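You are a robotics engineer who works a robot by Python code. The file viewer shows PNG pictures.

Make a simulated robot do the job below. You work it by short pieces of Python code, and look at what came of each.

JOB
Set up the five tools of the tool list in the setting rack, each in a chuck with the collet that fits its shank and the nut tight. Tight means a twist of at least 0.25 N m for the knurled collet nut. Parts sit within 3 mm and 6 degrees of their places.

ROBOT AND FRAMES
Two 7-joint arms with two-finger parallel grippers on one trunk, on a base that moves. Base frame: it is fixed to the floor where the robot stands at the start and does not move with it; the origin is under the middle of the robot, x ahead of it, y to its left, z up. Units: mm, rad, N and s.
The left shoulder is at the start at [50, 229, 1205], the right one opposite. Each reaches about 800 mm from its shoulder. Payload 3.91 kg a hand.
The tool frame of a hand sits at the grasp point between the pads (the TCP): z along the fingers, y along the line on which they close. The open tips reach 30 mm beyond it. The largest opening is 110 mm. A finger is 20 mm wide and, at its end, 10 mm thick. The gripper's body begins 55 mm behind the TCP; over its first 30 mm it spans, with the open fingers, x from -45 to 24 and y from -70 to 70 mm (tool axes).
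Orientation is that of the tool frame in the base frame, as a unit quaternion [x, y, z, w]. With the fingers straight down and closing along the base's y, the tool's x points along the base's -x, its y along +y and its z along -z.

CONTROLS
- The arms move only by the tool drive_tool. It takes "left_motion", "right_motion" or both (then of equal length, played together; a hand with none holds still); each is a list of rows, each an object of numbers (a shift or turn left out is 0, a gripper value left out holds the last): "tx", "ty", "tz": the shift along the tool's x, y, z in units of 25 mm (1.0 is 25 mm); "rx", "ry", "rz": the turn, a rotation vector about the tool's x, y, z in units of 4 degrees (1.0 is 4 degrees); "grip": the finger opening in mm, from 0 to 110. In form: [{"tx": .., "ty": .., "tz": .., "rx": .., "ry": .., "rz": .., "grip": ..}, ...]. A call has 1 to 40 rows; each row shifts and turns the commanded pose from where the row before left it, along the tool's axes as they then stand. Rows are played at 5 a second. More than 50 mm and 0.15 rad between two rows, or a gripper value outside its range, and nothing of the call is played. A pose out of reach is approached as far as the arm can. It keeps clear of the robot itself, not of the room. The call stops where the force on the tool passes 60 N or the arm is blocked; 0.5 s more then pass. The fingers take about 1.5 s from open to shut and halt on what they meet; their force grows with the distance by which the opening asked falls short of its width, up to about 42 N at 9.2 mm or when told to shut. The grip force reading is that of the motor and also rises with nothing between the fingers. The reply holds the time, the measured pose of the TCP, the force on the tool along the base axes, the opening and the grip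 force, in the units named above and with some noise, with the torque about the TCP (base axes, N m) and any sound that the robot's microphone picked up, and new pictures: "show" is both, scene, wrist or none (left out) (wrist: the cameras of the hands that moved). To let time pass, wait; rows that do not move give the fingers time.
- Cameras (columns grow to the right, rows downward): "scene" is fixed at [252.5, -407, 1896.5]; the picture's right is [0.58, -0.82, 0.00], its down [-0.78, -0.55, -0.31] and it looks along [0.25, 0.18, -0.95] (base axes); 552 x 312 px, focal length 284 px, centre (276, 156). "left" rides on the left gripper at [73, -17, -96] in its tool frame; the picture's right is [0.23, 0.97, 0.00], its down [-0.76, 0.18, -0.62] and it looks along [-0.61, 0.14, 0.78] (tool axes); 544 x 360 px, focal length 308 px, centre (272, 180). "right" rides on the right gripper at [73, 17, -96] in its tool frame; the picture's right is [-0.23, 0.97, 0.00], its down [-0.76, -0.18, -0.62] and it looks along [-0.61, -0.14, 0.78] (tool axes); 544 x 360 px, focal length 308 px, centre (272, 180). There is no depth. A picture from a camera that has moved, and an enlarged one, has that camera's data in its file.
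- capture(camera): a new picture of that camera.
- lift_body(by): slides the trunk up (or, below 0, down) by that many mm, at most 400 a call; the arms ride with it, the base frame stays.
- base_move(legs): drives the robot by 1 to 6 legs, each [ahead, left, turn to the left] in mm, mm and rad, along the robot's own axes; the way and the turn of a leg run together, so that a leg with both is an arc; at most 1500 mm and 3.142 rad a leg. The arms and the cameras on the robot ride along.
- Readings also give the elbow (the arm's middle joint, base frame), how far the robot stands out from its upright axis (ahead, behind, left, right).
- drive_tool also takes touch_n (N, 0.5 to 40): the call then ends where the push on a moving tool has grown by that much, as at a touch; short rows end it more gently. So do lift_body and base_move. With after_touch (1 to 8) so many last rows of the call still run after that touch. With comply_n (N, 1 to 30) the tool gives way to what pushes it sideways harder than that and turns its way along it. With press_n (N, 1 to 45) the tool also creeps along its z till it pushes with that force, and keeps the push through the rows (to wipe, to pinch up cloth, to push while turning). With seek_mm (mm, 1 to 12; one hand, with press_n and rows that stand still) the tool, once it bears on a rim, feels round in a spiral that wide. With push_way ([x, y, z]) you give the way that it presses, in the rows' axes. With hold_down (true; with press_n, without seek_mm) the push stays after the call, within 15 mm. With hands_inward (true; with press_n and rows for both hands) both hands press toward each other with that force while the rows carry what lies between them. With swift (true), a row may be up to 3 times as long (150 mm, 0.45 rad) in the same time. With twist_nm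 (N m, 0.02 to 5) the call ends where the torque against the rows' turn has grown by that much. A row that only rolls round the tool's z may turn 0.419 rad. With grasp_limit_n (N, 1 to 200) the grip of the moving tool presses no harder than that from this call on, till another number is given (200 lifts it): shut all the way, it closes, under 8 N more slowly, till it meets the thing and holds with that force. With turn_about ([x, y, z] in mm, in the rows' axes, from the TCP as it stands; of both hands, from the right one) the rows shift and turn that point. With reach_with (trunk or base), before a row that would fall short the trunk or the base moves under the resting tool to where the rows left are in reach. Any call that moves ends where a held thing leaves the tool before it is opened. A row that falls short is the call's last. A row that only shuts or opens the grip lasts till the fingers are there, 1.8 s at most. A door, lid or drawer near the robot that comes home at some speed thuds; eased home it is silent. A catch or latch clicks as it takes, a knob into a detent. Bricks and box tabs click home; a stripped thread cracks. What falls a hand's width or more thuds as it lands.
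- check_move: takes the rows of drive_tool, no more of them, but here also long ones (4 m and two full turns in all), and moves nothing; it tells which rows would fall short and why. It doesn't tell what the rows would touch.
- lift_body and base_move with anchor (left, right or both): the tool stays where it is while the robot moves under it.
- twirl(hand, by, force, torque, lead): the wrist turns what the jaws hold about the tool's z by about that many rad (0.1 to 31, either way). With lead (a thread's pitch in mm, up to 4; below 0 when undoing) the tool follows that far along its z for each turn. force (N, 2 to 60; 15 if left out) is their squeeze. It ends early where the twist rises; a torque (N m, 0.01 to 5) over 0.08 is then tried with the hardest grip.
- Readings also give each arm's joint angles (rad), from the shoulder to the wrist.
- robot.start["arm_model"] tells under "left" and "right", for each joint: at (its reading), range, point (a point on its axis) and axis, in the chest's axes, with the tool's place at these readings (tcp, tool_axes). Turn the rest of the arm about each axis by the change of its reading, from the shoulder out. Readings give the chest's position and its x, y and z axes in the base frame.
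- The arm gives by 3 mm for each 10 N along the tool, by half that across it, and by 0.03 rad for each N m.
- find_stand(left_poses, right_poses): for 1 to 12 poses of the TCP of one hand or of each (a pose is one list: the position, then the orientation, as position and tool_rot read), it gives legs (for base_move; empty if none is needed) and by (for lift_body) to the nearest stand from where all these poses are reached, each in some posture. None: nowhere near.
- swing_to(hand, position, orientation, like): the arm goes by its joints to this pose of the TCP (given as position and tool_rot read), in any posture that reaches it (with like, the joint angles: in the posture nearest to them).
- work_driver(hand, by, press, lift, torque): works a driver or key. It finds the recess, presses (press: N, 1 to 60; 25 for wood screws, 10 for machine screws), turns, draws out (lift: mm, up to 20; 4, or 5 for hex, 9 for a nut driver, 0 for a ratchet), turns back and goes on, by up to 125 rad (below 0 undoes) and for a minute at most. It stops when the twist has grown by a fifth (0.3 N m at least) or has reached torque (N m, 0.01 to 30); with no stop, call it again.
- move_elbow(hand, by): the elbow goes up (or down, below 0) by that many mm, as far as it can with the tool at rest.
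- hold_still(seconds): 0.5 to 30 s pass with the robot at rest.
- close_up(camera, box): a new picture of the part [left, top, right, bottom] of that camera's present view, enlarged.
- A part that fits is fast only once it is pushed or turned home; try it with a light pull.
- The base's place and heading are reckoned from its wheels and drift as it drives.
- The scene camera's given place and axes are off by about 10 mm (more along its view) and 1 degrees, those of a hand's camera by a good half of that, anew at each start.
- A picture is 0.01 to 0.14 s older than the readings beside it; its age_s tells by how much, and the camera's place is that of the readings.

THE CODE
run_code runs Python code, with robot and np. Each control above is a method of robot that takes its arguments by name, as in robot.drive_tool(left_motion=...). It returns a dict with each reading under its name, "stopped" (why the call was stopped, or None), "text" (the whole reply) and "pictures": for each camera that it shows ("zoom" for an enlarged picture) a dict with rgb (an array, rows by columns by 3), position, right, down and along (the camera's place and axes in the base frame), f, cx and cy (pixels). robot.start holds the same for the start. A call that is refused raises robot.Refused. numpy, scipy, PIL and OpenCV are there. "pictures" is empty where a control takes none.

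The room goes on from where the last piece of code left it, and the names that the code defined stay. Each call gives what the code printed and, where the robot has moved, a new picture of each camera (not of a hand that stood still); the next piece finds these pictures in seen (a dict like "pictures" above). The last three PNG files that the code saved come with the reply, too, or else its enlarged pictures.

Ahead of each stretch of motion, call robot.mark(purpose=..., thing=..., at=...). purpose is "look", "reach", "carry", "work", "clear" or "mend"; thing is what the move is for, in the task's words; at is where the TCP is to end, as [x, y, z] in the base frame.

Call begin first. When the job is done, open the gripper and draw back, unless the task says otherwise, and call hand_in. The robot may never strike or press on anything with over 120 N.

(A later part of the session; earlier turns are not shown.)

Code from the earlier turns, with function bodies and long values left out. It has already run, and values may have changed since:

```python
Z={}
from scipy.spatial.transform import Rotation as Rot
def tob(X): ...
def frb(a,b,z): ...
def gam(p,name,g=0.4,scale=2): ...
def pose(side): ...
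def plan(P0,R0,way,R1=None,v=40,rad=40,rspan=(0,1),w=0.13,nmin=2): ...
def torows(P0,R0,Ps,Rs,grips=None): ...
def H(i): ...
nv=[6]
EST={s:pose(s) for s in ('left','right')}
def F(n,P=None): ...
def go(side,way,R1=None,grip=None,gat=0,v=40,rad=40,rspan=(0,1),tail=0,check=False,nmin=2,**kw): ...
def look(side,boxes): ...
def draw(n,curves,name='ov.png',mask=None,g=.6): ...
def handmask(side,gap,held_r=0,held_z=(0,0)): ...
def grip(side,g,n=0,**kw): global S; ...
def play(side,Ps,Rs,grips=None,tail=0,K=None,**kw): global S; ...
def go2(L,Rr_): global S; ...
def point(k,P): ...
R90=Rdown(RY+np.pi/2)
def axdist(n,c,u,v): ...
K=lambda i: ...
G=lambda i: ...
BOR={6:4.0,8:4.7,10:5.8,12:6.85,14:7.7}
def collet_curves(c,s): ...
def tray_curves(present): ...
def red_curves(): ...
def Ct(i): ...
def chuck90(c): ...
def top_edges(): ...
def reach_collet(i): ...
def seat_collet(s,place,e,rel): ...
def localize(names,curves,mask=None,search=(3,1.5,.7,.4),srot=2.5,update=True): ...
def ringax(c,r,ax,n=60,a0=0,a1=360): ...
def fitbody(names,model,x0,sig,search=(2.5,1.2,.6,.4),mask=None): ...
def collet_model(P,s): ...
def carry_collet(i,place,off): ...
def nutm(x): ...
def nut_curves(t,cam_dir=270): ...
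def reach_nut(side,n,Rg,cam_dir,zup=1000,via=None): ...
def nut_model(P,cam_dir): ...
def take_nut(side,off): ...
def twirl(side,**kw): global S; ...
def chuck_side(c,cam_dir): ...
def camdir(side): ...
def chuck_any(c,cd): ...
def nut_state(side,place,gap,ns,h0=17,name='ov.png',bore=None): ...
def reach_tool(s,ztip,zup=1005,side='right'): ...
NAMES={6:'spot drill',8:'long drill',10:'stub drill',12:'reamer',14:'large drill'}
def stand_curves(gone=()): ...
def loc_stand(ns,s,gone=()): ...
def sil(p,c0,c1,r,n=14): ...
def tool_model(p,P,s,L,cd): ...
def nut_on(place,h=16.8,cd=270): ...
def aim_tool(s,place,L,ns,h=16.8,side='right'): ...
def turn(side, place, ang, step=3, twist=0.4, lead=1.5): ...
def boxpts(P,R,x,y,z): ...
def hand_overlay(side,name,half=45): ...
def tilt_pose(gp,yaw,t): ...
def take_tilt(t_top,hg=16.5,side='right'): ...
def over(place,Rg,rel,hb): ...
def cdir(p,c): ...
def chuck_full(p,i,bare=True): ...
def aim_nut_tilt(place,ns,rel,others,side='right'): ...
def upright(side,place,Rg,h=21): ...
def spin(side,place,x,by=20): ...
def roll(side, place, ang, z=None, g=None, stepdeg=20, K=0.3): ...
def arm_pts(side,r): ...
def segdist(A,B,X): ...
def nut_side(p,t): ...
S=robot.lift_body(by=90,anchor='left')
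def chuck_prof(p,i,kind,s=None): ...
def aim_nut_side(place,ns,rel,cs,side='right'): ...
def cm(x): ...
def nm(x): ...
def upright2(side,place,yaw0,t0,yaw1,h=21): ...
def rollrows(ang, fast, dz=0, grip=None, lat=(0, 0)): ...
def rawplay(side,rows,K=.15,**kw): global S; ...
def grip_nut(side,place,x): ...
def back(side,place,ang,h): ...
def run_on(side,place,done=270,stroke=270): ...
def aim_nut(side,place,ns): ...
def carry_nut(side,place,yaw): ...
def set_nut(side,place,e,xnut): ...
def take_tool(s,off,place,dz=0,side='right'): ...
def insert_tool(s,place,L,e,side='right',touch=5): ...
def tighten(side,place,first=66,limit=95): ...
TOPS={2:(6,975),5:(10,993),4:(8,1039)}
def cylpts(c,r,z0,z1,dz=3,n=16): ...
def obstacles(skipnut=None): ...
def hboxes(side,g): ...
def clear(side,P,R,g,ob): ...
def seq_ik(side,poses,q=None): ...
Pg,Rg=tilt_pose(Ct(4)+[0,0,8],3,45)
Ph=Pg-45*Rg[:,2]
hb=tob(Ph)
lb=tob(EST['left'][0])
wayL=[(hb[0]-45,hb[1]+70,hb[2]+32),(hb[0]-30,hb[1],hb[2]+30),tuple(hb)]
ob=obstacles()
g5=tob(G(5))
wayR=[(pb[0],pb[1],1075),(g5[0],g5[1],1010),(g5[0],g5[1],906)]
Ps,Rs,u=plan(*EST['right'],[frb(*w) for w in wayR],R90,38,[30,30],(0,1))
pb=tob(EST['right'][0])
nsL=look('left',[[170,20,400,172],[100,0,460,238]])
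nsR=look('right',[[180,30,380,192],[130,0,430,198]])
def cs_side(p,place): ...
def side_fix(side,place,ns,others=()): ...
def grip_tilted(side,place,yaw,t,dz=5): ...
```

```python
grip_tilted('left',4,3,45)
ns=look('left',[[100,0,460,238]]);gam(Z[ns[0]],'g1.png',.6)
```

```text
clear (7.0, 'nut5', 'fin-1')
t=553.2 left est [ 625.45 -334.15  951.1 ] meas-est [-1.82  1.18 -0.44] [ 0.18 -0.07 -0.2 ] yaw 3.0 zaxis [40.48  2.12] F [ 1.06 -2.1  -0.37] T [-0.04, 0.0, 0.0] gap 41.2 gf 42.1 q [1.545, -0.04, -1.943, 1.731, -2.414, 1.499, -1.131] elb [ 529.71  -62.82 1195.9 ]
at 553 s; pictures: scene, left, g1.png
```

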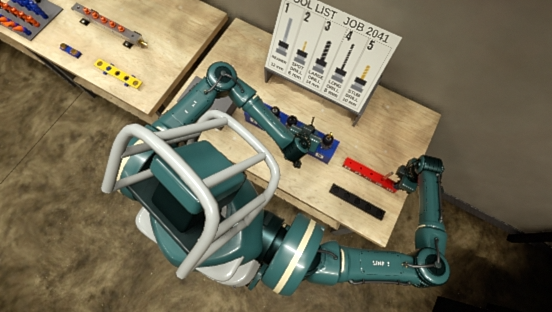

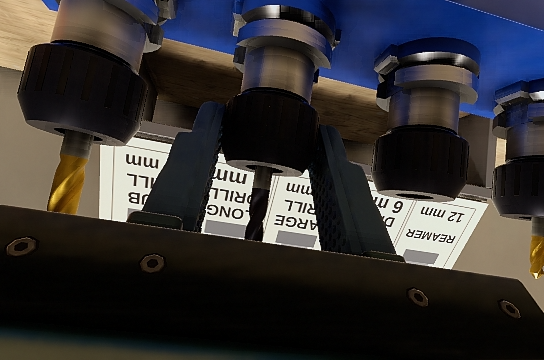

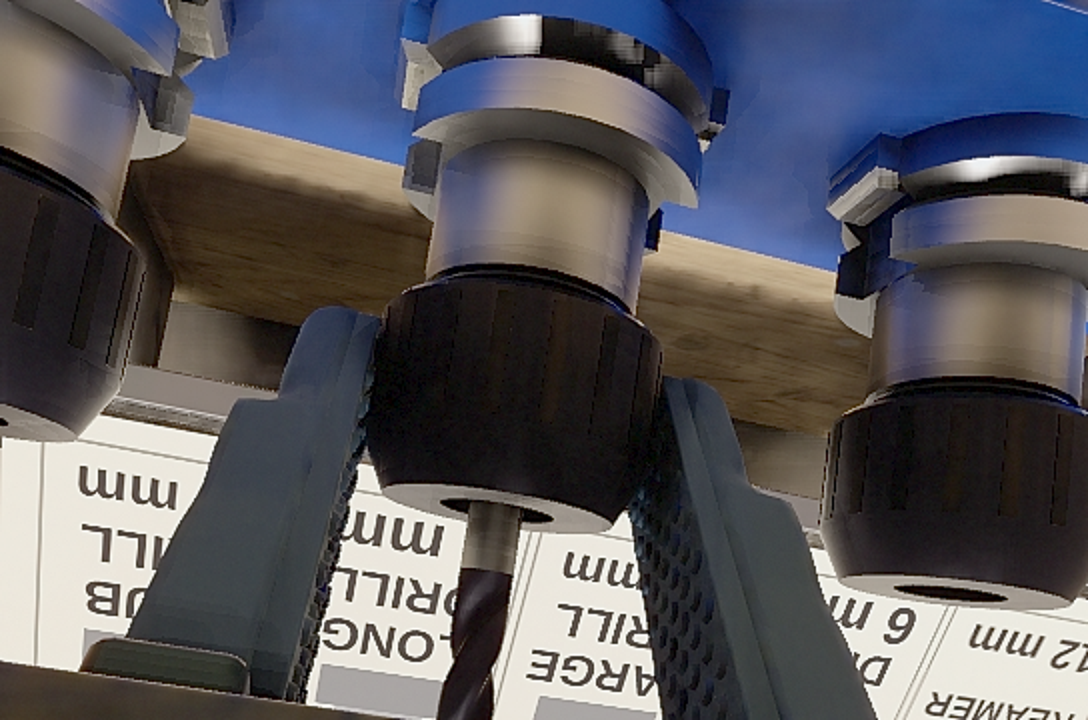

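```python
def turn_check(side,place,ang,step=4):
    P,R=EST[side];n=int(np.ceil(abs(ang)/step));C_=Ct(place);Ps=[];Rs=[]
    for i in range(1,n+1):
        Q=Rot.from_rotvec([0,0,-np.radians(ang)*i/n]).as_matrix();Ps.append(C_+Q@(P-C_));Rs.append(Q@R)
    return robot.check_move(**{side+'_motion':torows(P,R,Ps,Rs)})['text'],Ps[-1]
t,Pe=turn_check('left',4,72);print(t)
if 'every row is in reach' in t:
    robot.mark(purpose='work',thing='collet nut',at=list(Pe))
    turn('left',4,72,step=4,twist=0.6)
    ns=look('left',[[100,0,460,238]]);gam(Z[ns[0]],'g1.png',.6)
```

```text
every row is in reach
t=557.3 left est [ 634.31 -319.83  950.92] meas-est [-1.12  2.15  0.67] [-0.15 -0.11  0.12] yaw -69.0 zaxis [ 14.56 -37.86] F [ 0.9   1.02 -0.3 ] T [0.09, -0.03, 0.15] gap 40.3 gf 40.1 q [1.838, 0.257, -2.306, 1.785, -2.299, 0.157, -2.14] elb [ 523.69   30.39 1272.9 ]
turned 71.7 deg, twist about the axis 0.13
at 557 s; pictures: scene, left, g1.png
```

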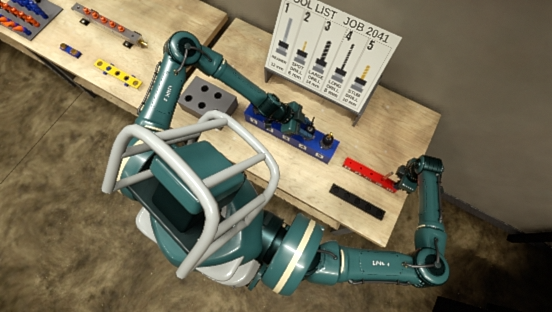

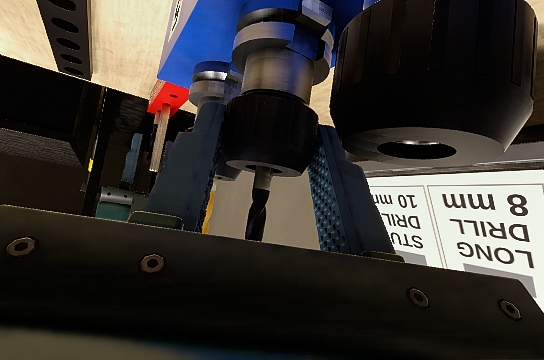

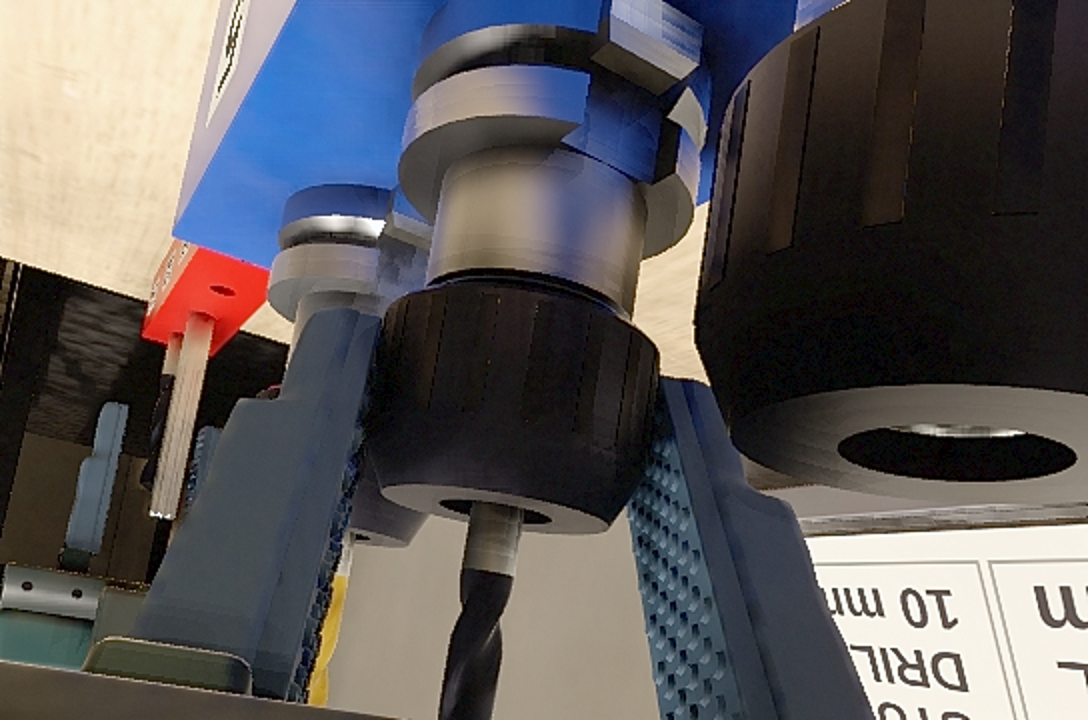

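```python
print(S['text'])
from PIL import Image
ks=[k for k in Z if k.startswith('l9') or k.startswith('l10')];print(ks[-12:])
a,b=Z['l%d_a'%(nv[0]-1)]['rgb'],Z['l%d_a'%nv[0]]['rgb']
def en(im):
    x=im[250:560,340:690].astype(float)/255;x=np.clip(x*3,0,1)**.7
    return np.array(Image.fromarray((x*255).astype('uint8')).resize((700,620),Image.BICUBIC))
Image.fromarray(np.hstack([en(a),en(b)])).save('cmp.png')
```

```text
clock: 557.3
left_position: [661.9, -254.2, 951.8]
left_tool_rot: [0.486, 0.785, -0.201, 0.327]
left_force: [0.8, 1.1, -0.3]
left_ft_torque: [0.09, -0.03, 0.15]
left_finger_gap: 40.3
left_gripper_force: 40.1
left_joint angles: [1.838, 0.257, -2.306, 1.785, -2.299, 0.157, -2.14]
left_elbow: [518.3, 80.9, 1272.9]
right_position: [708.4, -641.6, 907.1]
right_tool_rot: [0.745, -0.667, 0.0, 0.001]
right_force: [0.5, -0.1, 0.0]
right_ft_torque: [0.0, -0.02, -0.02]
right_finger_gap: 36.0
right_gripper_force: 0.0
right_joint angles: [1.264, 1.171, -1.501, 1.435, 1.48, -1.346, -1.312]
right_elbow: [429.7, -729.9, 1165.5]
left joints allow a turn about the tool's z of: [1.396, -6.283]
trunk travel left (down, up): [-429.0, 74.0]
robot x, y, heading: [197.4, -241.2, 0.099]
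stands out: [526.0, 295.0, 359.0, 564.0]
chest position: [199.1, -241.1, 1207.8]
chest axes: [[0.9953, 0.0967, 0.0], [-0.0967, 0.9953, -0.0004], [0.0, 0.0004, 1.0]]
stops so far: 1
['l9_a', 'l10', 'l10_a', 'l10_b', 'l10_c', 'l96', 'l96_a', 'l96_b', 'l98', 'l98_a', 'l99', 'l99_a']
at 557 s; pictures: cmp.png
```

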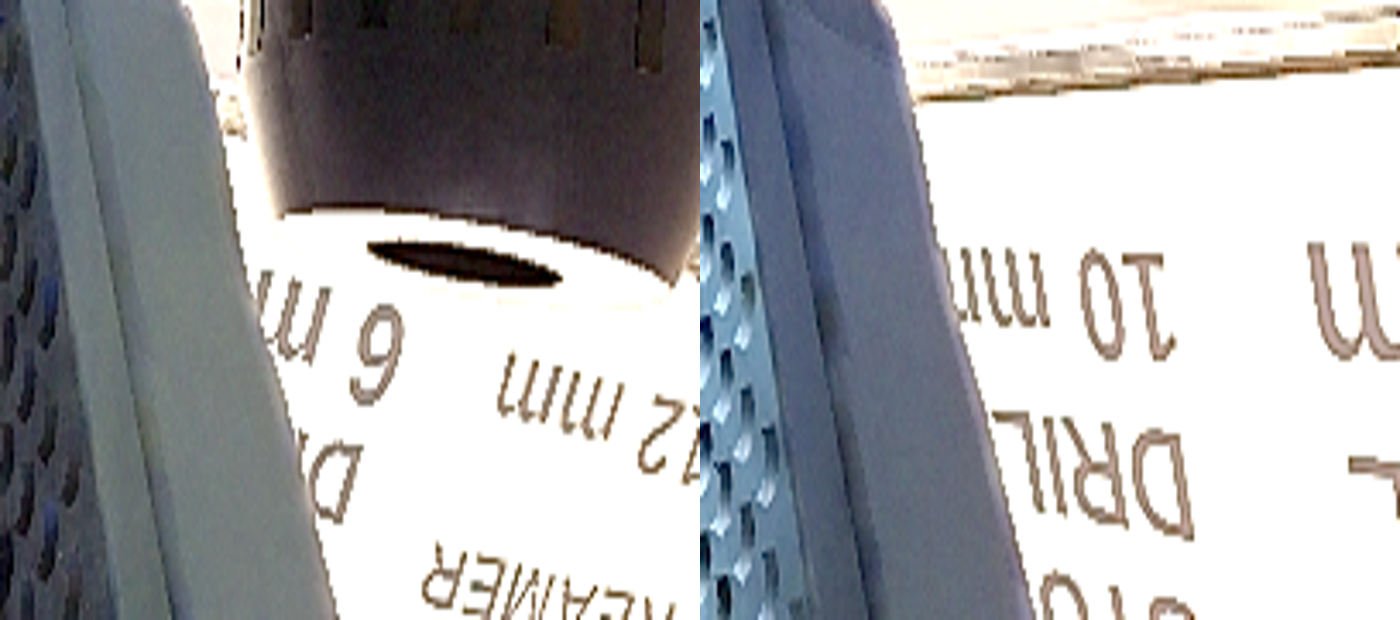

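```python
print(a.shape)
def en(im):
    h,w=im.shape[:2];k=w/1088
    x=im[int(240*k):int(620*k),int(340*k):int(690*k)].astype(float)/255;x=np.clip(x*3.5,0,1)**.7
    return np.array(Image.fromarray((x*255).astype('uint8')).resize((700,760),Image.BICUBIC))
Image.fromarray(np.hstack([en(a),en(b)])).save('cmp.png')
```

```text
(360, 544, 3)
at 557 s; pictures: cmp.png
```

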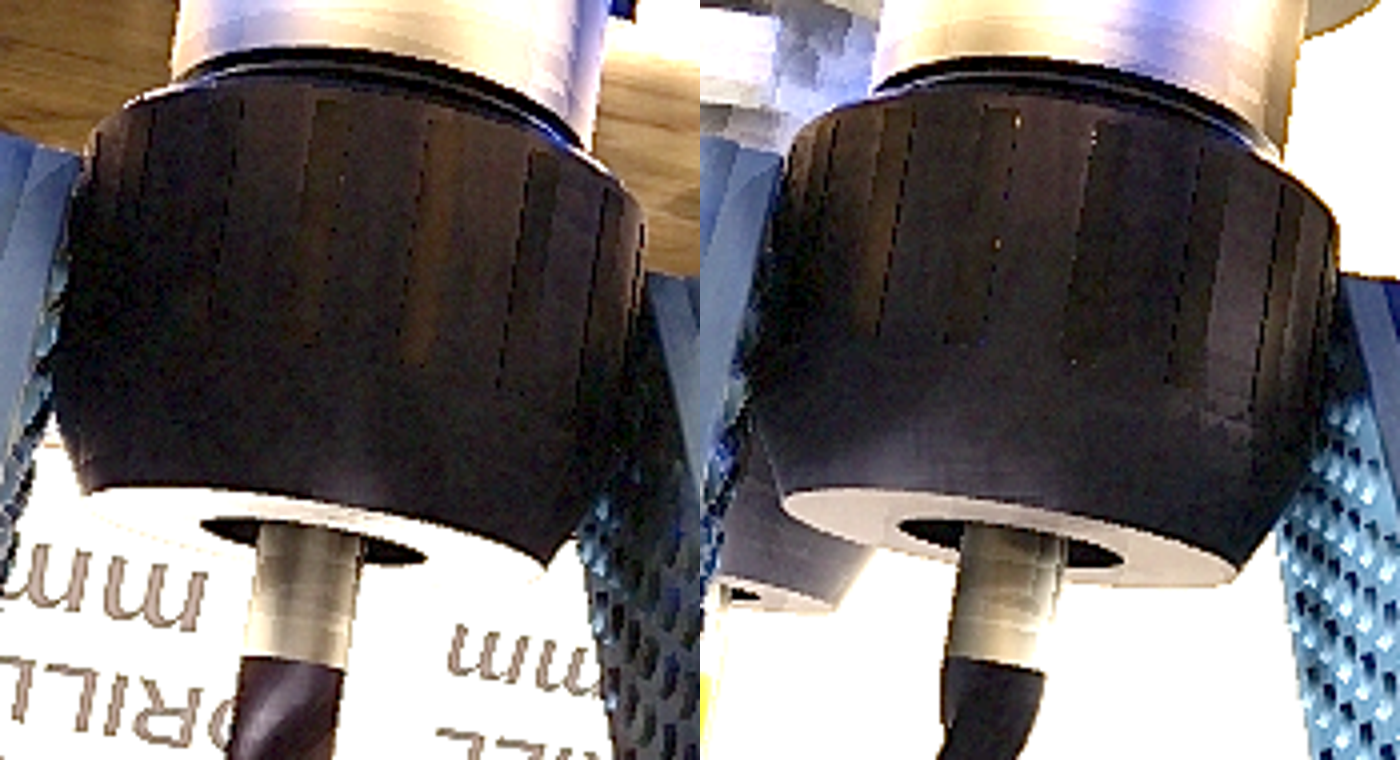

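```python
t,Pe=turn_check('left',4,5,1);print(t)
robot.mark(purpose='work',thing='collet nut',at=list(Pe))
turn('left',4,5,step=1.25,twist=0.5)
ns=look('left',[[100,0,460,238]]);c=Z[ns[0]]['rgb']
Image.fromarray(np.hstack([en(b),en(c)])).save('cmp.png')
```

```text
every row is in reach
t=558.4 left est [ 635.15 -319.1   950.81] meas-est [-2.08  1.83 -0.48] [-0.01  0.    0.6 ] yaw -73.9 zaxis [ 11.3  -38.96] F [-1.07  3.42  1.2 ] T [-0.02, 0.02, 0.43] gap 40.2 gf 38.2 q [1.899, 0.199, -2.398, 1.751, -2.269, 0.017, -2.155] elb [ 517.38   17.14 1291.  ]
turned 4.4 deg, twist about the axis 0.43
at 558 s; pictures: scene, left, cmp.png
```

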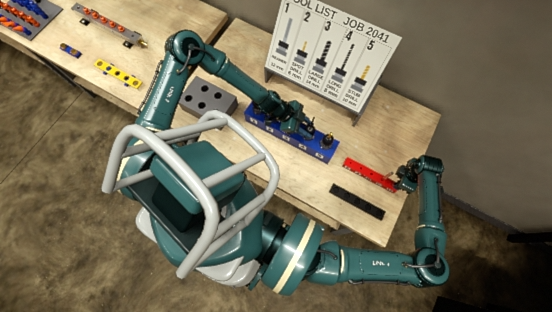

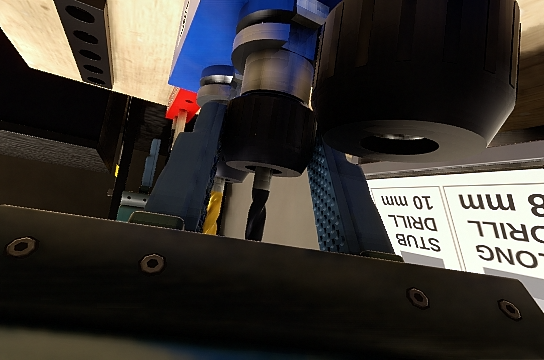

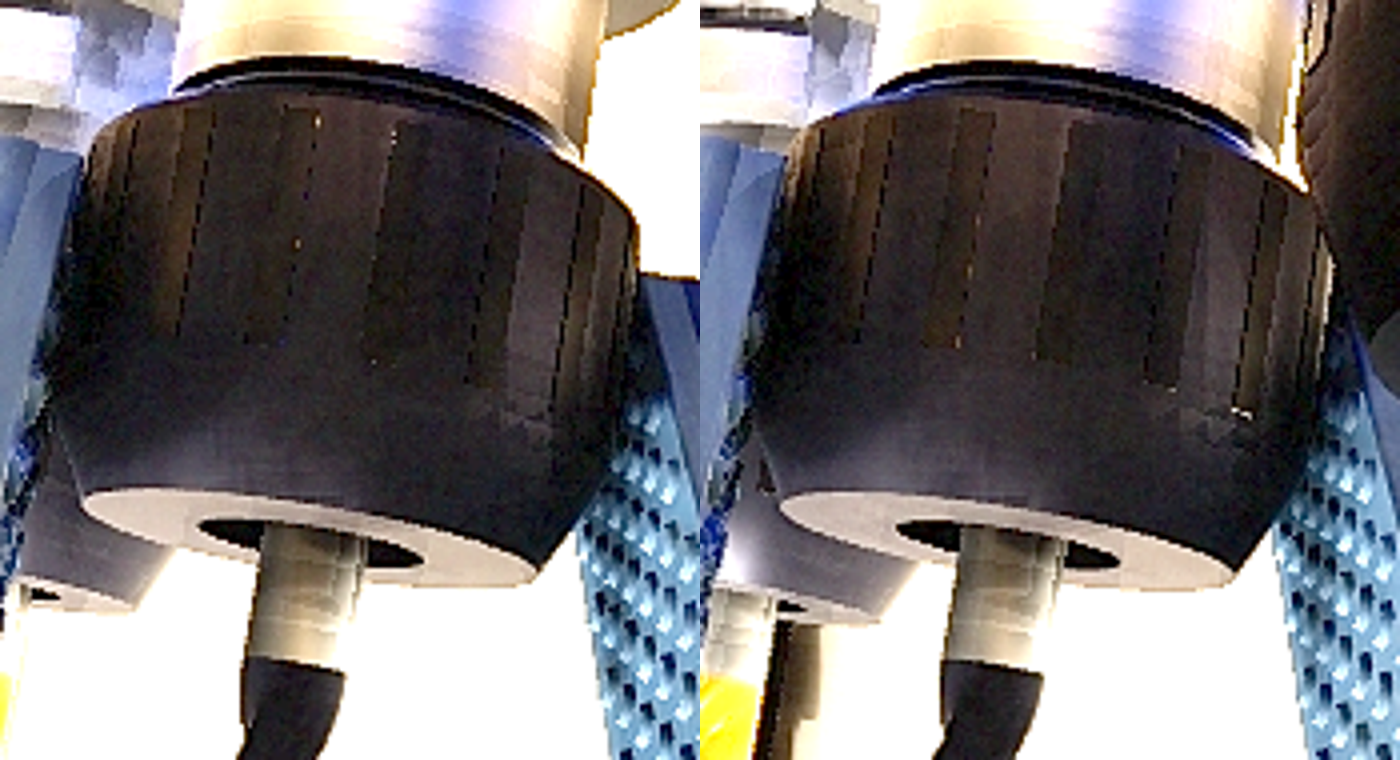

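```python
TOPS[3]=(14,1012)
ob3=obstacles(3)
for t in (25,30,35,40):
  for dz in (5,8):
    print(t,dz,[(y,)+clear('left',*tilt_pose(Ct(3)+[0,0,dz],y,t),43,ob3) for y in (5,0,-10,-25,-45,-60,-70,-80)])
del TOPS[3]
P,R=EST['left'];pb=tob(P);w1=tob(P-70*R[:,2])
Rs3=tilt_pose(Ct(3),-5,33)[1]
wayL=[tuple(w1),(w1[0]-70,w1[1]+60,w1[2]+25),(520,-60,1025)]
Ps,Rs,u=plan(P,R,[frb(*w) for w in wayL],Rs3,32,30,(.25,1))
ob=obstacles(4);print([clear('left',p,r,54,ob) for p,r in zip(Ps,Rs)])
off,inl=loc_stand(look('right',[[180,30,380,192],[130,0,430,198]]),14,gone=(10,6,8))
```

```text
25 5 [(5, 0.8, 'tool4', 'body'), (0, 1.0, 'tool4', 'body'), (-10, 2.0, 'tool4', 'body'), (-25, 4.0, 'tool3', 'body'), (-45, 4.0, 'tool3', 'body'), (-60, 4.1, 'tool3', 'body'), (-70, 4.0, 'tool3', 'body'), (-80, 4.1, 'tool3', 'body')]
25 8 [(5, 0.8, 'tool4', 'body'), (0, 1.0, 'tool4', 'body'), (-10, 2.0, 'tool4', 'body'), (-25, 6.8, 'tool3', 'body'), (-45, 6.8, 'tool3', 'body'), (-60, 6.8, 'tool3', 'body'), (-70, 6.8, 'tool3', 'body'), (-80, 6.8, 'tool3', 'body')]
30 5 [(5, 0.8, 'tool4', 'body'), (0, 1.0, 'tool4', 'body'), (-10, 6.5, 'tool3', 'body'), (-25, 6.5, 'tool3', 'body'), (-45, 6.5, 'tool3', 'body'), (-60, 6.6, 'tool3', 'body'), (-70, 6.5, 'tool3', 'body'), (-80, 6.5, 'tool3', 'body')]
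30 8 [(5, 0.8, 'tool4', 'body'), (0, 1.0, 'tool4', 'body'), (-10, 8.9, 'tool4', 'body'), (-25, 8.8, 'nut2', 'fin1'), (-45, 9.1, 'tool3', 'body'), (-60, 9.2, 'tool3', 'body'), (-70, 9.1, 'tool3', 'body'), (-80, 9.1, 'tool3', 'body')]
35 5 [(5, 0.9, 'tool4', 'body'), (0, 4.6, 'tool4', 'body'), (-10, 8.7, 'nut2', 'fin1'), (-25, 6.8, 'nut2', 'fin1'), (-45, 9.5, 'tool3', 'body'), (-60, 9.6, 'tool3', 'body'), (-70, 9.5, 'tool3', 'body'), (-80, 9.5, 'tool3', 'body')]
35 8 [(5, 0.9, 'tool4', 'body'), (0, 4.6, 'tool4', 'body'), (-10, 9.5, 'nut2', 'fin1'), (-25, 7.8, 'nut2', 'fin1'), (-45, 12.0, 'tool3', 'body'), (-60, 12.0, 'tool3', 'body'), (-70, 12.0, 'tool3', 'body'), (-80, 12.0, 'tool3', 'body')]
40 5 [(5, 5.4, 'tool4', 'body'), (0, 11.5, 'tool4', 'body'), (-10, 8.6, 'nut2', 'fin1'), (-25, 6.3, 'nut2', 'fin1'), (-45, 7.2, 'tool2', 'fin1'), (-60, 4.0, 'tool2', 'body'), (-70, 4.1, 'tool2', 'body'), (-80, 5.9, 'tool2', 'body')]
40 8 [(5, 5.4, 'tool4', 'body'), (0, 11.5, 'tool4', 'body'), (-10, 9.0, 'nut2', 'fin1'), (-25, 7.1, 'nut2', 'fin1'), (-45, 8.3, 'tool2', 'fin1'), (-60, 7.0, 'tool2', 'body'), (-70, 7.1, 'tool2', 'body'), (-80, 8.3, 'tool2', 'body')]
[(14.9, 'nut2', 'cam'), (18.4, 'nut3', 'fin1'), (20.2, 'nut3', 'tip1'), (20.6, 'nut3', 'tip1'), (31.2, 'nut3', 'tip1'), (37.9, 'tool2', 'fin1'), (44.9, 'tool2', 'fin1'), (50.9, 'tool2', 'tip1'), (59.0, 'tool2', 'tip1'), (71.6, 'nut1', 'tip1'), (73.9, 'nut1', 'tip1'), (83.7, 'nut1', 'tip1'), (95.6, 'nut1', 'tip-1'), (96.7, 'nut1', 'tip-1'), (97.2, 'nut1', 'tip-1')]
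localize r101 shift [-0.42 -0.8   0.47] rot mrad [-0.65  0.29 -0.19] inl 0.96 of 466 TCP [ 642.07 -710.05  907.29]
hole-TCP [  0.89   0.91 -73.37]
at 558 s; pictures: grasp.png
```

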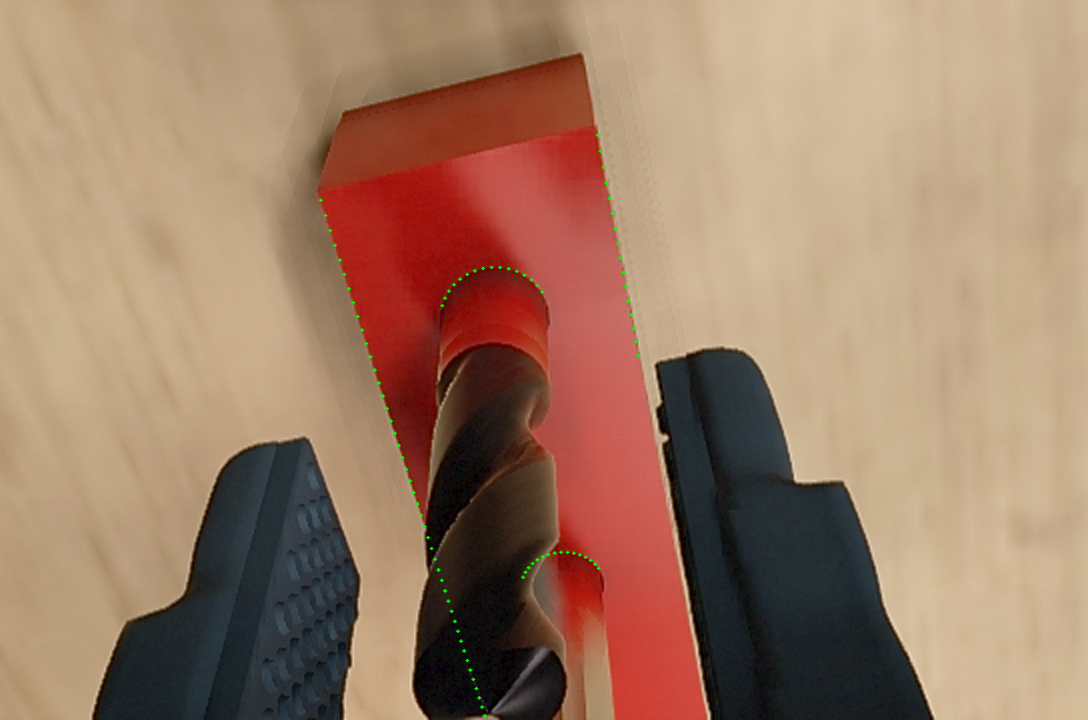

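```python
Rs3=tilt_pose(Ct(3),-8,36)[1]
robot.mark(purpose='clear',thing='collet nut',at=list(frb(520,-60,1025)))
grip('left',52)
EST['left']=(EST['left'][0],pose('left')[1])
go('left',wayL,Rs3,v=34,rad=30,rspan=(.25,1))
robot.mark(purpose='reach',thing=NAMES[14],at=list(EST['right'][0]+frb(off[0],off[1],-4)))
pb,L,h=take_tool(14,off,3,dz=-4)
print(pb,L)
ns=look('right',[[200,40,350,140]]);gam(Z[ns[0]],'g1.png',.6)
```

```text
t=558.9 left est [ 635.15 -319.1   950.81] meas-est [-2.35  0.95  0.45] [ 0.08 -0.    0.01] yaw -73.9 zaxis [ 11.3  -38.96] F [0.05 0.6  0.23] T [0.01, 0.0, 0.02] gap 52.1 gf 0.0 q [1.904, 0.19, -2.407, 1.745, -2.267, 0.002, -2.154] elb [ 519.97   13.78 1293.2 ]
t=561.5 left est [ 539.92 -152.49 1026.55] meas-est [0. 0. 0.] [0. 0. 0.] yaw -34.7 zaxis [ 29.34 -21.63] F [-0.07  0.31  0.1 ] T [0.02, 0.01, 0.01] gap 52.1 gf 0.0 q [2.0, 0.878, -2.194, 2.51, -2.363, 0.873, -1.787] elb [ 421.81  194.72 1288.5 ]
   >> left hand out of reach, approached as far as the arm can: row 11 (row 11: joint 4 at its end (1 is at the shoulder); short by 26.0 mm and 0.122 rad)
t=563.0 right est [ 642.96 -709.14  903.29] meas-est [ 0.05  0.21 -0.71] [-0.01  0.07  0.05] yaw 90.7 zaxis [-0.04 -0.07] F [ 0.08 -0.36 -0.24] T [-0.04, 0.03, -0.02] gap 13.1 gf 41.5 q [1.253, 1.164, -1.504, 1.424, 1.477, -1.332, -1.314] elb [ 356.88 -762.99 1164.3 ]
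[ 642.96 -709.14  903.29] 96.91785169252842
at 563 s; pictures: scene, right, left, g1.png
```

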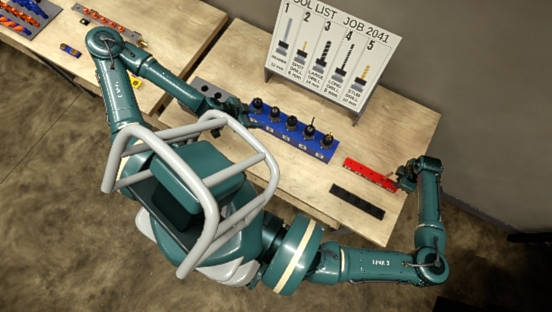

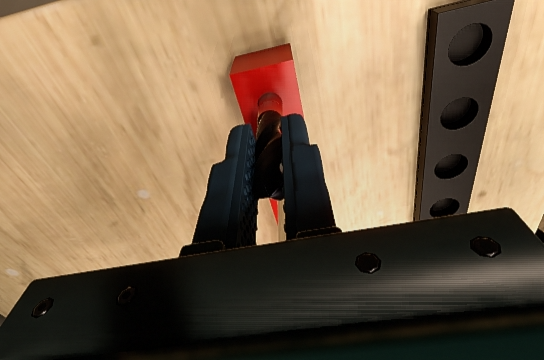

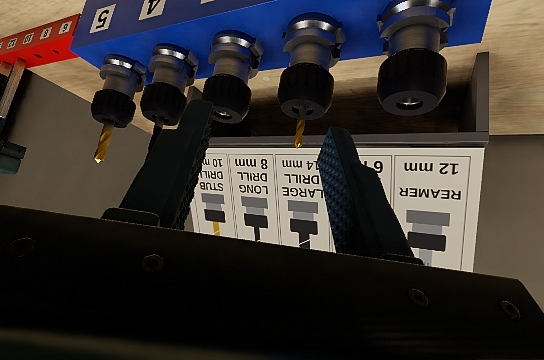

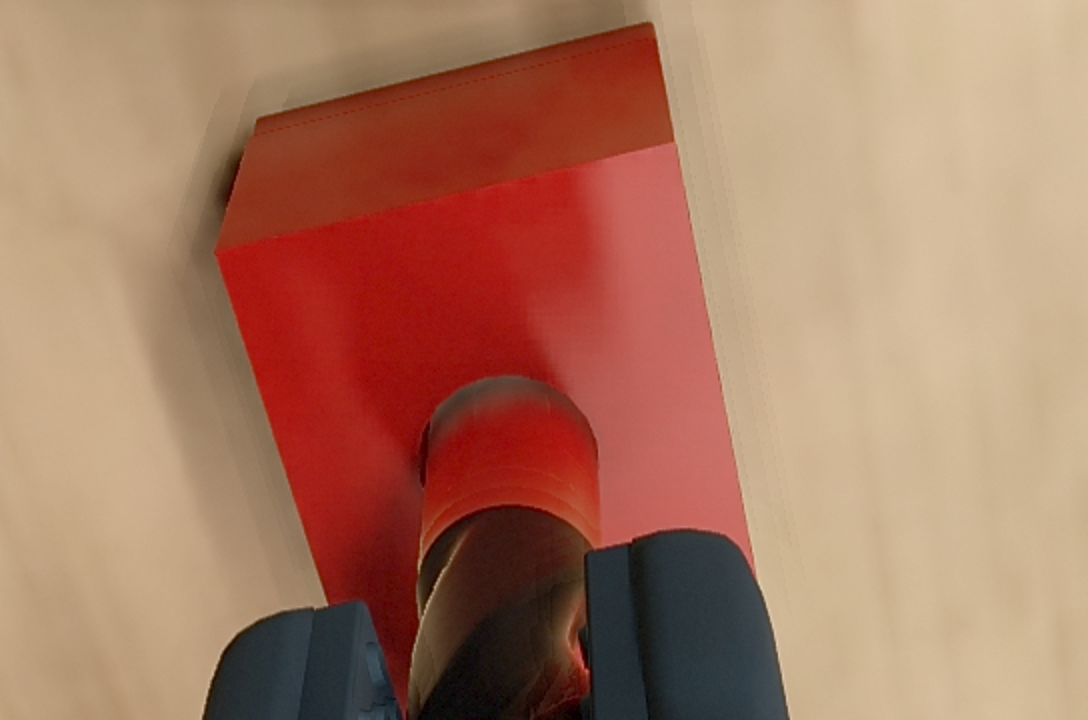

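```python
def hand_pts(side,g):
    P,R=EST[side];out=[]
    for lo,hi in hboxes(side,g).values():
        ax=[np.linspace(l,h_,max(2,int((h_-l)/12)+1)) for l,h_ in zip(lo,hi)]
        out.append(np.stack(np.meshgrid(*ax),-1).reshape(-1,3))
    return P+np.vstack(out)@R.T
def carry_clear(way,s,L,extra={},rad=25):
    Ps,Rs,u=plan(*EST['right'],[frb(*w) for w in way],R90,12,rad)
    ob=obstacles();ob.update(extra);res=[];res2=[]
    for p,r in zip(Ps,Rs):
        res.append(clear('right',p,r,s,ob))
        res2.append(min((round(float(np.hypot(np.maximum(0,np.hypot(*(X-p)[:,:2].T)-s/2),np.maximum(0,np.maximum(p[2]-L-X[:,2],X[:,2]-p[2]))).min()),1),n) for n,X in ob.items()))
    print('hand',min(res),'tool',min(res2[:-4]),res2[-1])
way=[(pb[0],pb[1],1060),(603,-430,1085),(603,-310,1085),(h[0],h[1],1085),(h[0],h[1],958+L)]
carry_clear(way,14,L,{'left':hand_pts('left',52),'reamer':cylpts(G(4),6,834,931)})
go('right',way,R90,v=38,rad=25,check=True)
```

```text
hand (21.6, 'tool4', 'tip-1') tool (25.5, 'tool4') (13.5, 'nut3')
20 every row is in reach
at 563 s; pictures: scene
```

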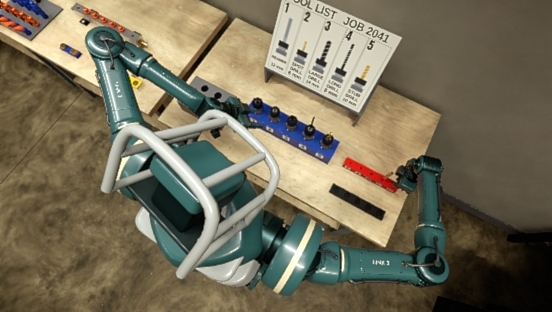

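```python
go('right',way,R90,v=38,rad=25,tail=1)
ns=look('right',[[215,35,325,108],[120,0,420,198]])
e,inl,x=aim_tool(14,3,L,ns);print(inl,x)
```

```text
t=567.7 right est [ 638.12 -257.66 1055.04] meas-est [-0.53  0.63  0.1 ] [-0.03 -0.01  0.02] yaw 90.6 zaxis [ 0.01 -0.02] F [-0.11 -0.09 -0.8 ] T [-0.02, 0.03, -0.03] gap 13.1 gf 41.8 q [1.539, 0.216, -1.438, 1.491, 1.529, -1.693, -0.312] elb [ 532.05 -537.07 1208.4 ]
track [0.08 1.22 0.84] sd [0.03 0.05 0.13] inl 0.98 of 106
localize r103 shift [ 0.06  0.31 -0.87] rot mrad [-0.16 -1.16 -0.16] inl 0.97 of 387 TCP [ 638.11 -258.57 1053.34]
track [0.65 0.62 0.  ] sd [0.06 0.04 0.02] inl 0.95 of 44
fit [ 0.05  1.    0.68 -0.03  0.01] sd [0.06 0.16 0.44 0.21 0.59] inl 0.98
shank->bore [ 1.26 -0.24]
0.9545454545454546 [ 0.05  1.    0.68 -0.03  0.01]
at 568 s; pictures: scene, right, ov.png
```

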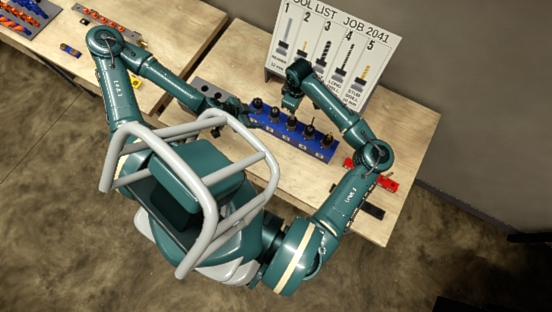

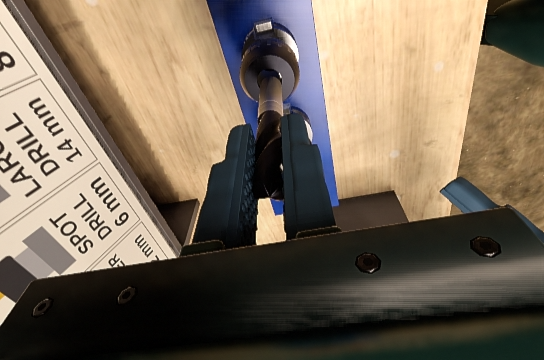

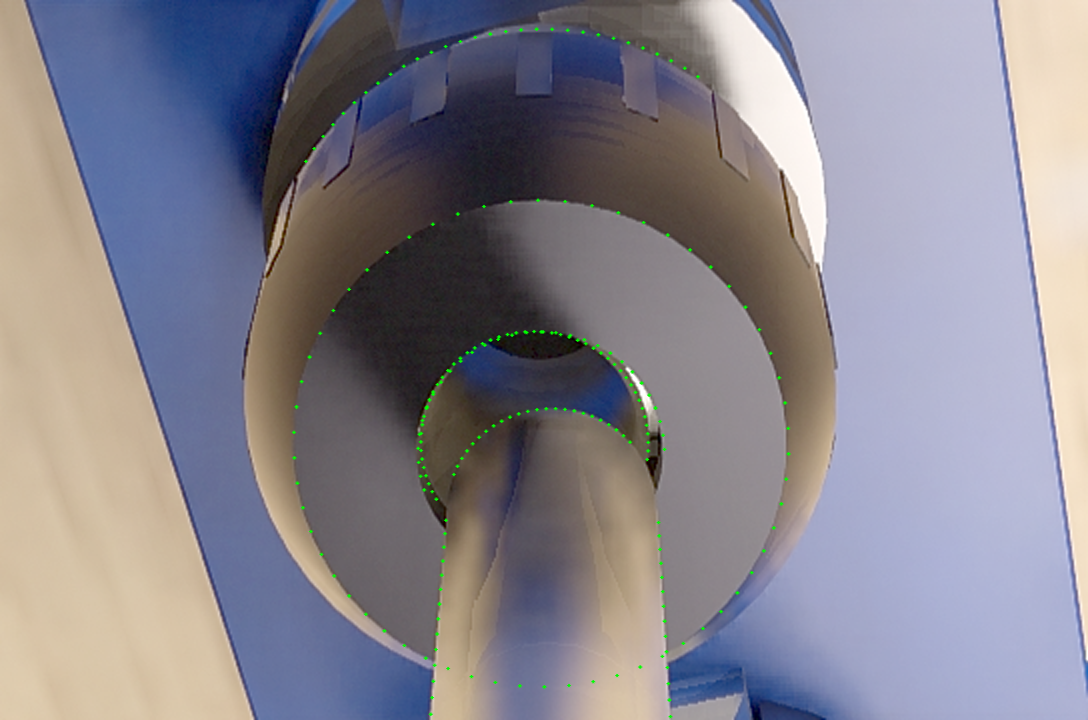

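```python
print(BOR)
e=np.array([1.15,-0.65])
dep=insert_tool(14,3,L,e)
```

```text
{6: 4.0, 8: 4.98, 10: 5.97, 12: 6.93, 14: 7.92}
t=572.1 right est [ 640.87 -259.07 1005.05] meas-est [0. 0. 0.] [0. 0. 0.] yaw 90.6 zaxis [ 0.05 -0.05] F [-0.61 -0.04  0.2 ] T [0.0, 0.05, -0.02] gap 13.1 gf 42.1 q [1.456, 0.218, -1.484, 1.485, 1.452, -1.623, -0.325] elb [ 527.98 -536.58 1182.1 ]
   >> stopped in row 19 (right hand): the force on the tool changed by as much as was asked; the commanded pose now lies on the row's line, as far along as the tool got
localize r104 shift [ 0.68  0.42 -0.79] rot mrad [-0.23 -0.35  0.17] inl 0.98 of 302 TCP [ 639.93 -258.8  1004.26]
tool bottom below chuck top 24.613897990375335
at 572 s; pictures: scene, right, g1.png
```

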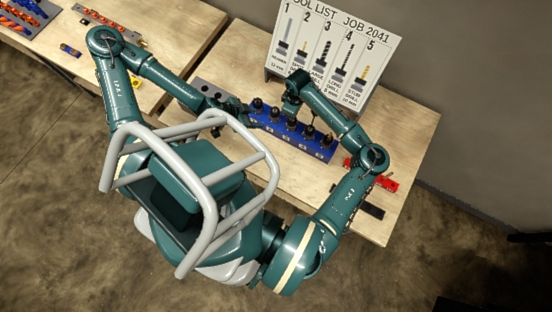

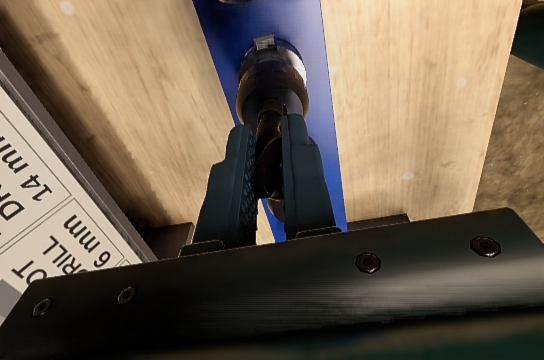

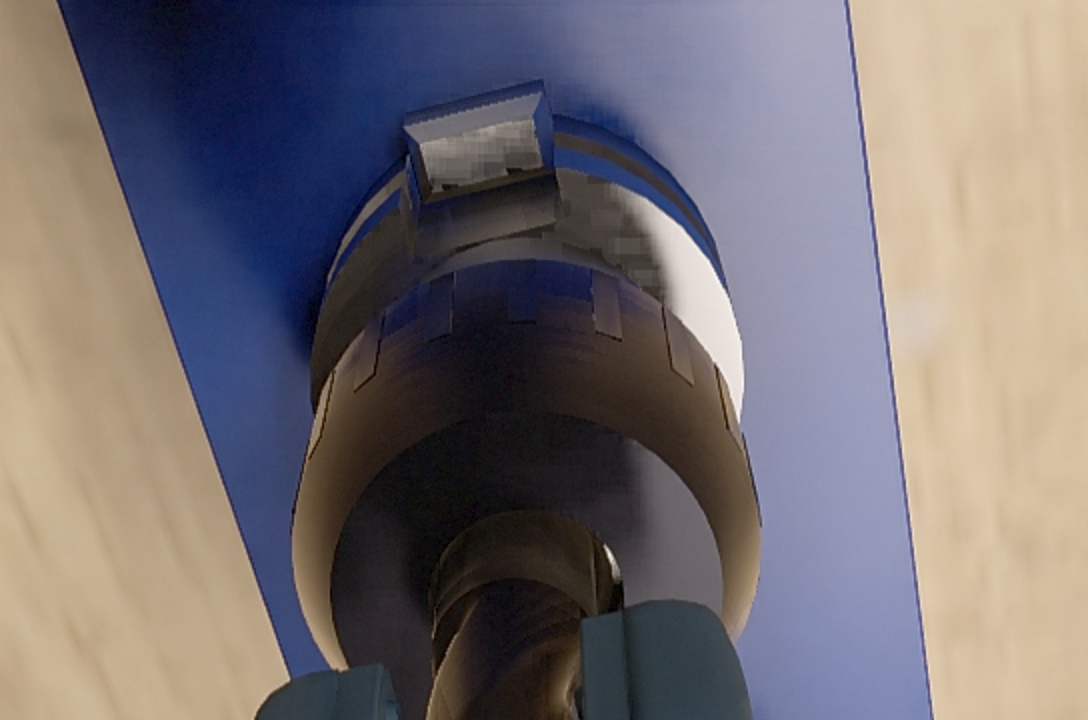

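```python
TOPS[3]=(14,1012)
Pg,Rg=tilt_pose(Ct(3)+[0,0,7],-8,36);Ph=Pg-52*Rg[:,2]+frb(-8,1,0);hb=tob(Ph);print(hb)
wayL=[(hb[0]-35,hb[1]+8,hb[2]+18),tuple(hb)]
PsL,RsL,u=plan(*EST['left'],[frb(*w) for w in wayL],Rg,24,30,(0,.9))
ob=obstacles();print([clear('left',p,r,52,ob) for p,r in zip(PsL,RsL)])
g4=tob(G(4));pb=tob(EST['right'][0])
wayR=[(pb[0],pb[1],1100),(641,-380,1095),(g4[0],g4[1],1000),(g4[0],g4[1],907)]
PsR,RsR,u=plan(*EST['right'],[frb(*w) for w in wayR],R90,38,[25,40,30],(0,1))
print([clear('right',p,r,34,ob) for p,r in zip(PsR,RsR)])
print([np.round(tob(p)[1]) for p in PsR])
go('left',wayL,Rg,v=24,rad=30,rspan=(0,.9),check=True)
```

```text
[ 588.86 -251.53  997.21]
[(72.3, 'nut1', 'tip1'), (67.1, 'tool2', 'tip1'), (58.7, 'tool2', 'tip1'), (55.5, 'tool2', 'tip1'), (53.3, 'tool2', 'tip1'), (41.1, 'tool3', 'tip-1'), (31.6, 'tool3', 'tip-1'), (28.8, 'tool3', 'tip1')]
[(8.8, 'tool3', 'tip1'), (8.8, 'tool3', 'tip1'), (31.8, 'tool3', 'tip1'), (52.3, 'tool4', 'tip1'), (31.5, 'tool4', 'tip1'), (30.9, 'tool4', 'tip1'), (51.9, 'tool4', 'tip1'), (57.5, 'tool5', 'tip1'), (62.2, 'tool5', 'tip1'), (85.1, 'tool5', 'tip1'), (89.3, 'list', 'back'), (99.7, 'list', 'back'), (120.4, 'list', 'back'), (146.9, 'list', 'back'), (163.0, 'list', 'back'), (163.2, 'list', 'back'), (163.2, 'list', 'back'), (163.2, 'list', 'back')]
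[np.float64(-259.0), np.float64(-259.0), np.float64(-259.0), np.float64(-279.0), np.float64(-317.0), np.float64(-355.0), np.float64(-392.0), np.float64(-429.0), np.float64(-465.0), np.float64(-501.0), np.float64(-537.0), np.float64(-573.0), np.float64(-609.0), np.float64(-644.0), np.float64(-664.0), np.float64(-664.0), np.float64(-664.0), np.float64(-664.0)]
8 every row is in reach
at 572 s; pictures: scene
```

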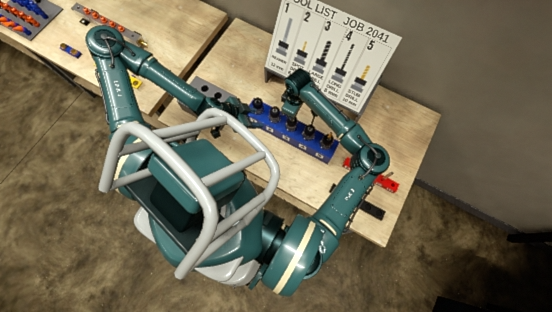

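```python
robot.mark(purpose='clear',thing='large drill',at=list(frb(pb[0],pb[1],1100)))
grip('right',34)
robot.mark(purpose='reach',thing='collet nut and reamer',at=list(Ph))
go2(dict(way=wayL,R1=Rg,v=24,rad=30,rspan=(0,.9),delay=8),dict(way=wayR,R1=R90,v=38,rad=[25,40,30]))
nsL=look('left',[[170,0,400,152],[100,0,460,238]])
inl=side_fix('left',3,nsL,(2,))
off,inl=loc_stand(look('right',[[180,30,380,192],[130,0,430,198]]),12,gone=(10,6,8,14))
```

```text
t=572.9 right est [ 639.93 -258.8  1004.26] meas-est [ 0.92 -0.36  0.79] [-0.    0.05  0.01] yaw 90.6 zaxis [ 0.09 -0.05] F [-0.08  0.12  0.02] T [0.02, -0.02, 0.0] gap 34.3 gf 0.0 q [1.456, 0.22, -1.484, 1.485, 1.452, -1.623, -0.325] elb [ 529.45 -539.03 1182.1 ]
t=576.9 left est [ 588.99 -251.81  997.  ] meas-est [ 0.1  -0.22 -0.16] [ 0.04 -0.04 -0.08] yaw -8.1 zaxis [33.37 -4.7 ] F [-0.01 -1.1   0.3 ] T [0.02, -0.03, 0.0] gap 52.1 gf 0.1 q [1.789, 0.283, -1.981, 2.122, -2.224, 1.297, -1.26] elb [ 522.78   38.52 1269.4 ]
t=576.9 right est [ 643.04 -664.07  906.88] meas-est [ 0.43  0.06 -0.1 ] [-0.06 -0.04 -0.01] yaw 90.6 zaxis [ 0.02 -0.04] F [-0.1   1.01 -1.1 ] T [0.0, 0.02, -0.03] gap 34.3 gf 0.1 q [1.234, 1.129, -1.471, 1.525, 1.435, -1.36, -1.178] elb [ 365.59 -761.23 1162.5 ]
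localize l105 shift [ 0.46 -0.02 -0.35] rot mrad [ 0.44 -0.44 -0.74] inl 0.89 of 666 TCP [ 589.44 -251.83  996.65]
localize r106 shift [-0.22 -1.13  0.27] rot mrad [-0.48 -0.4  -0.17] inl 0.97 of 672 TCP [ 642.82 -665.2   907.15]
hole-TCP [ -0.31   1.05 -73.22]
at 577 s; pictures: scene, right, left, l.png, grasp.png
```

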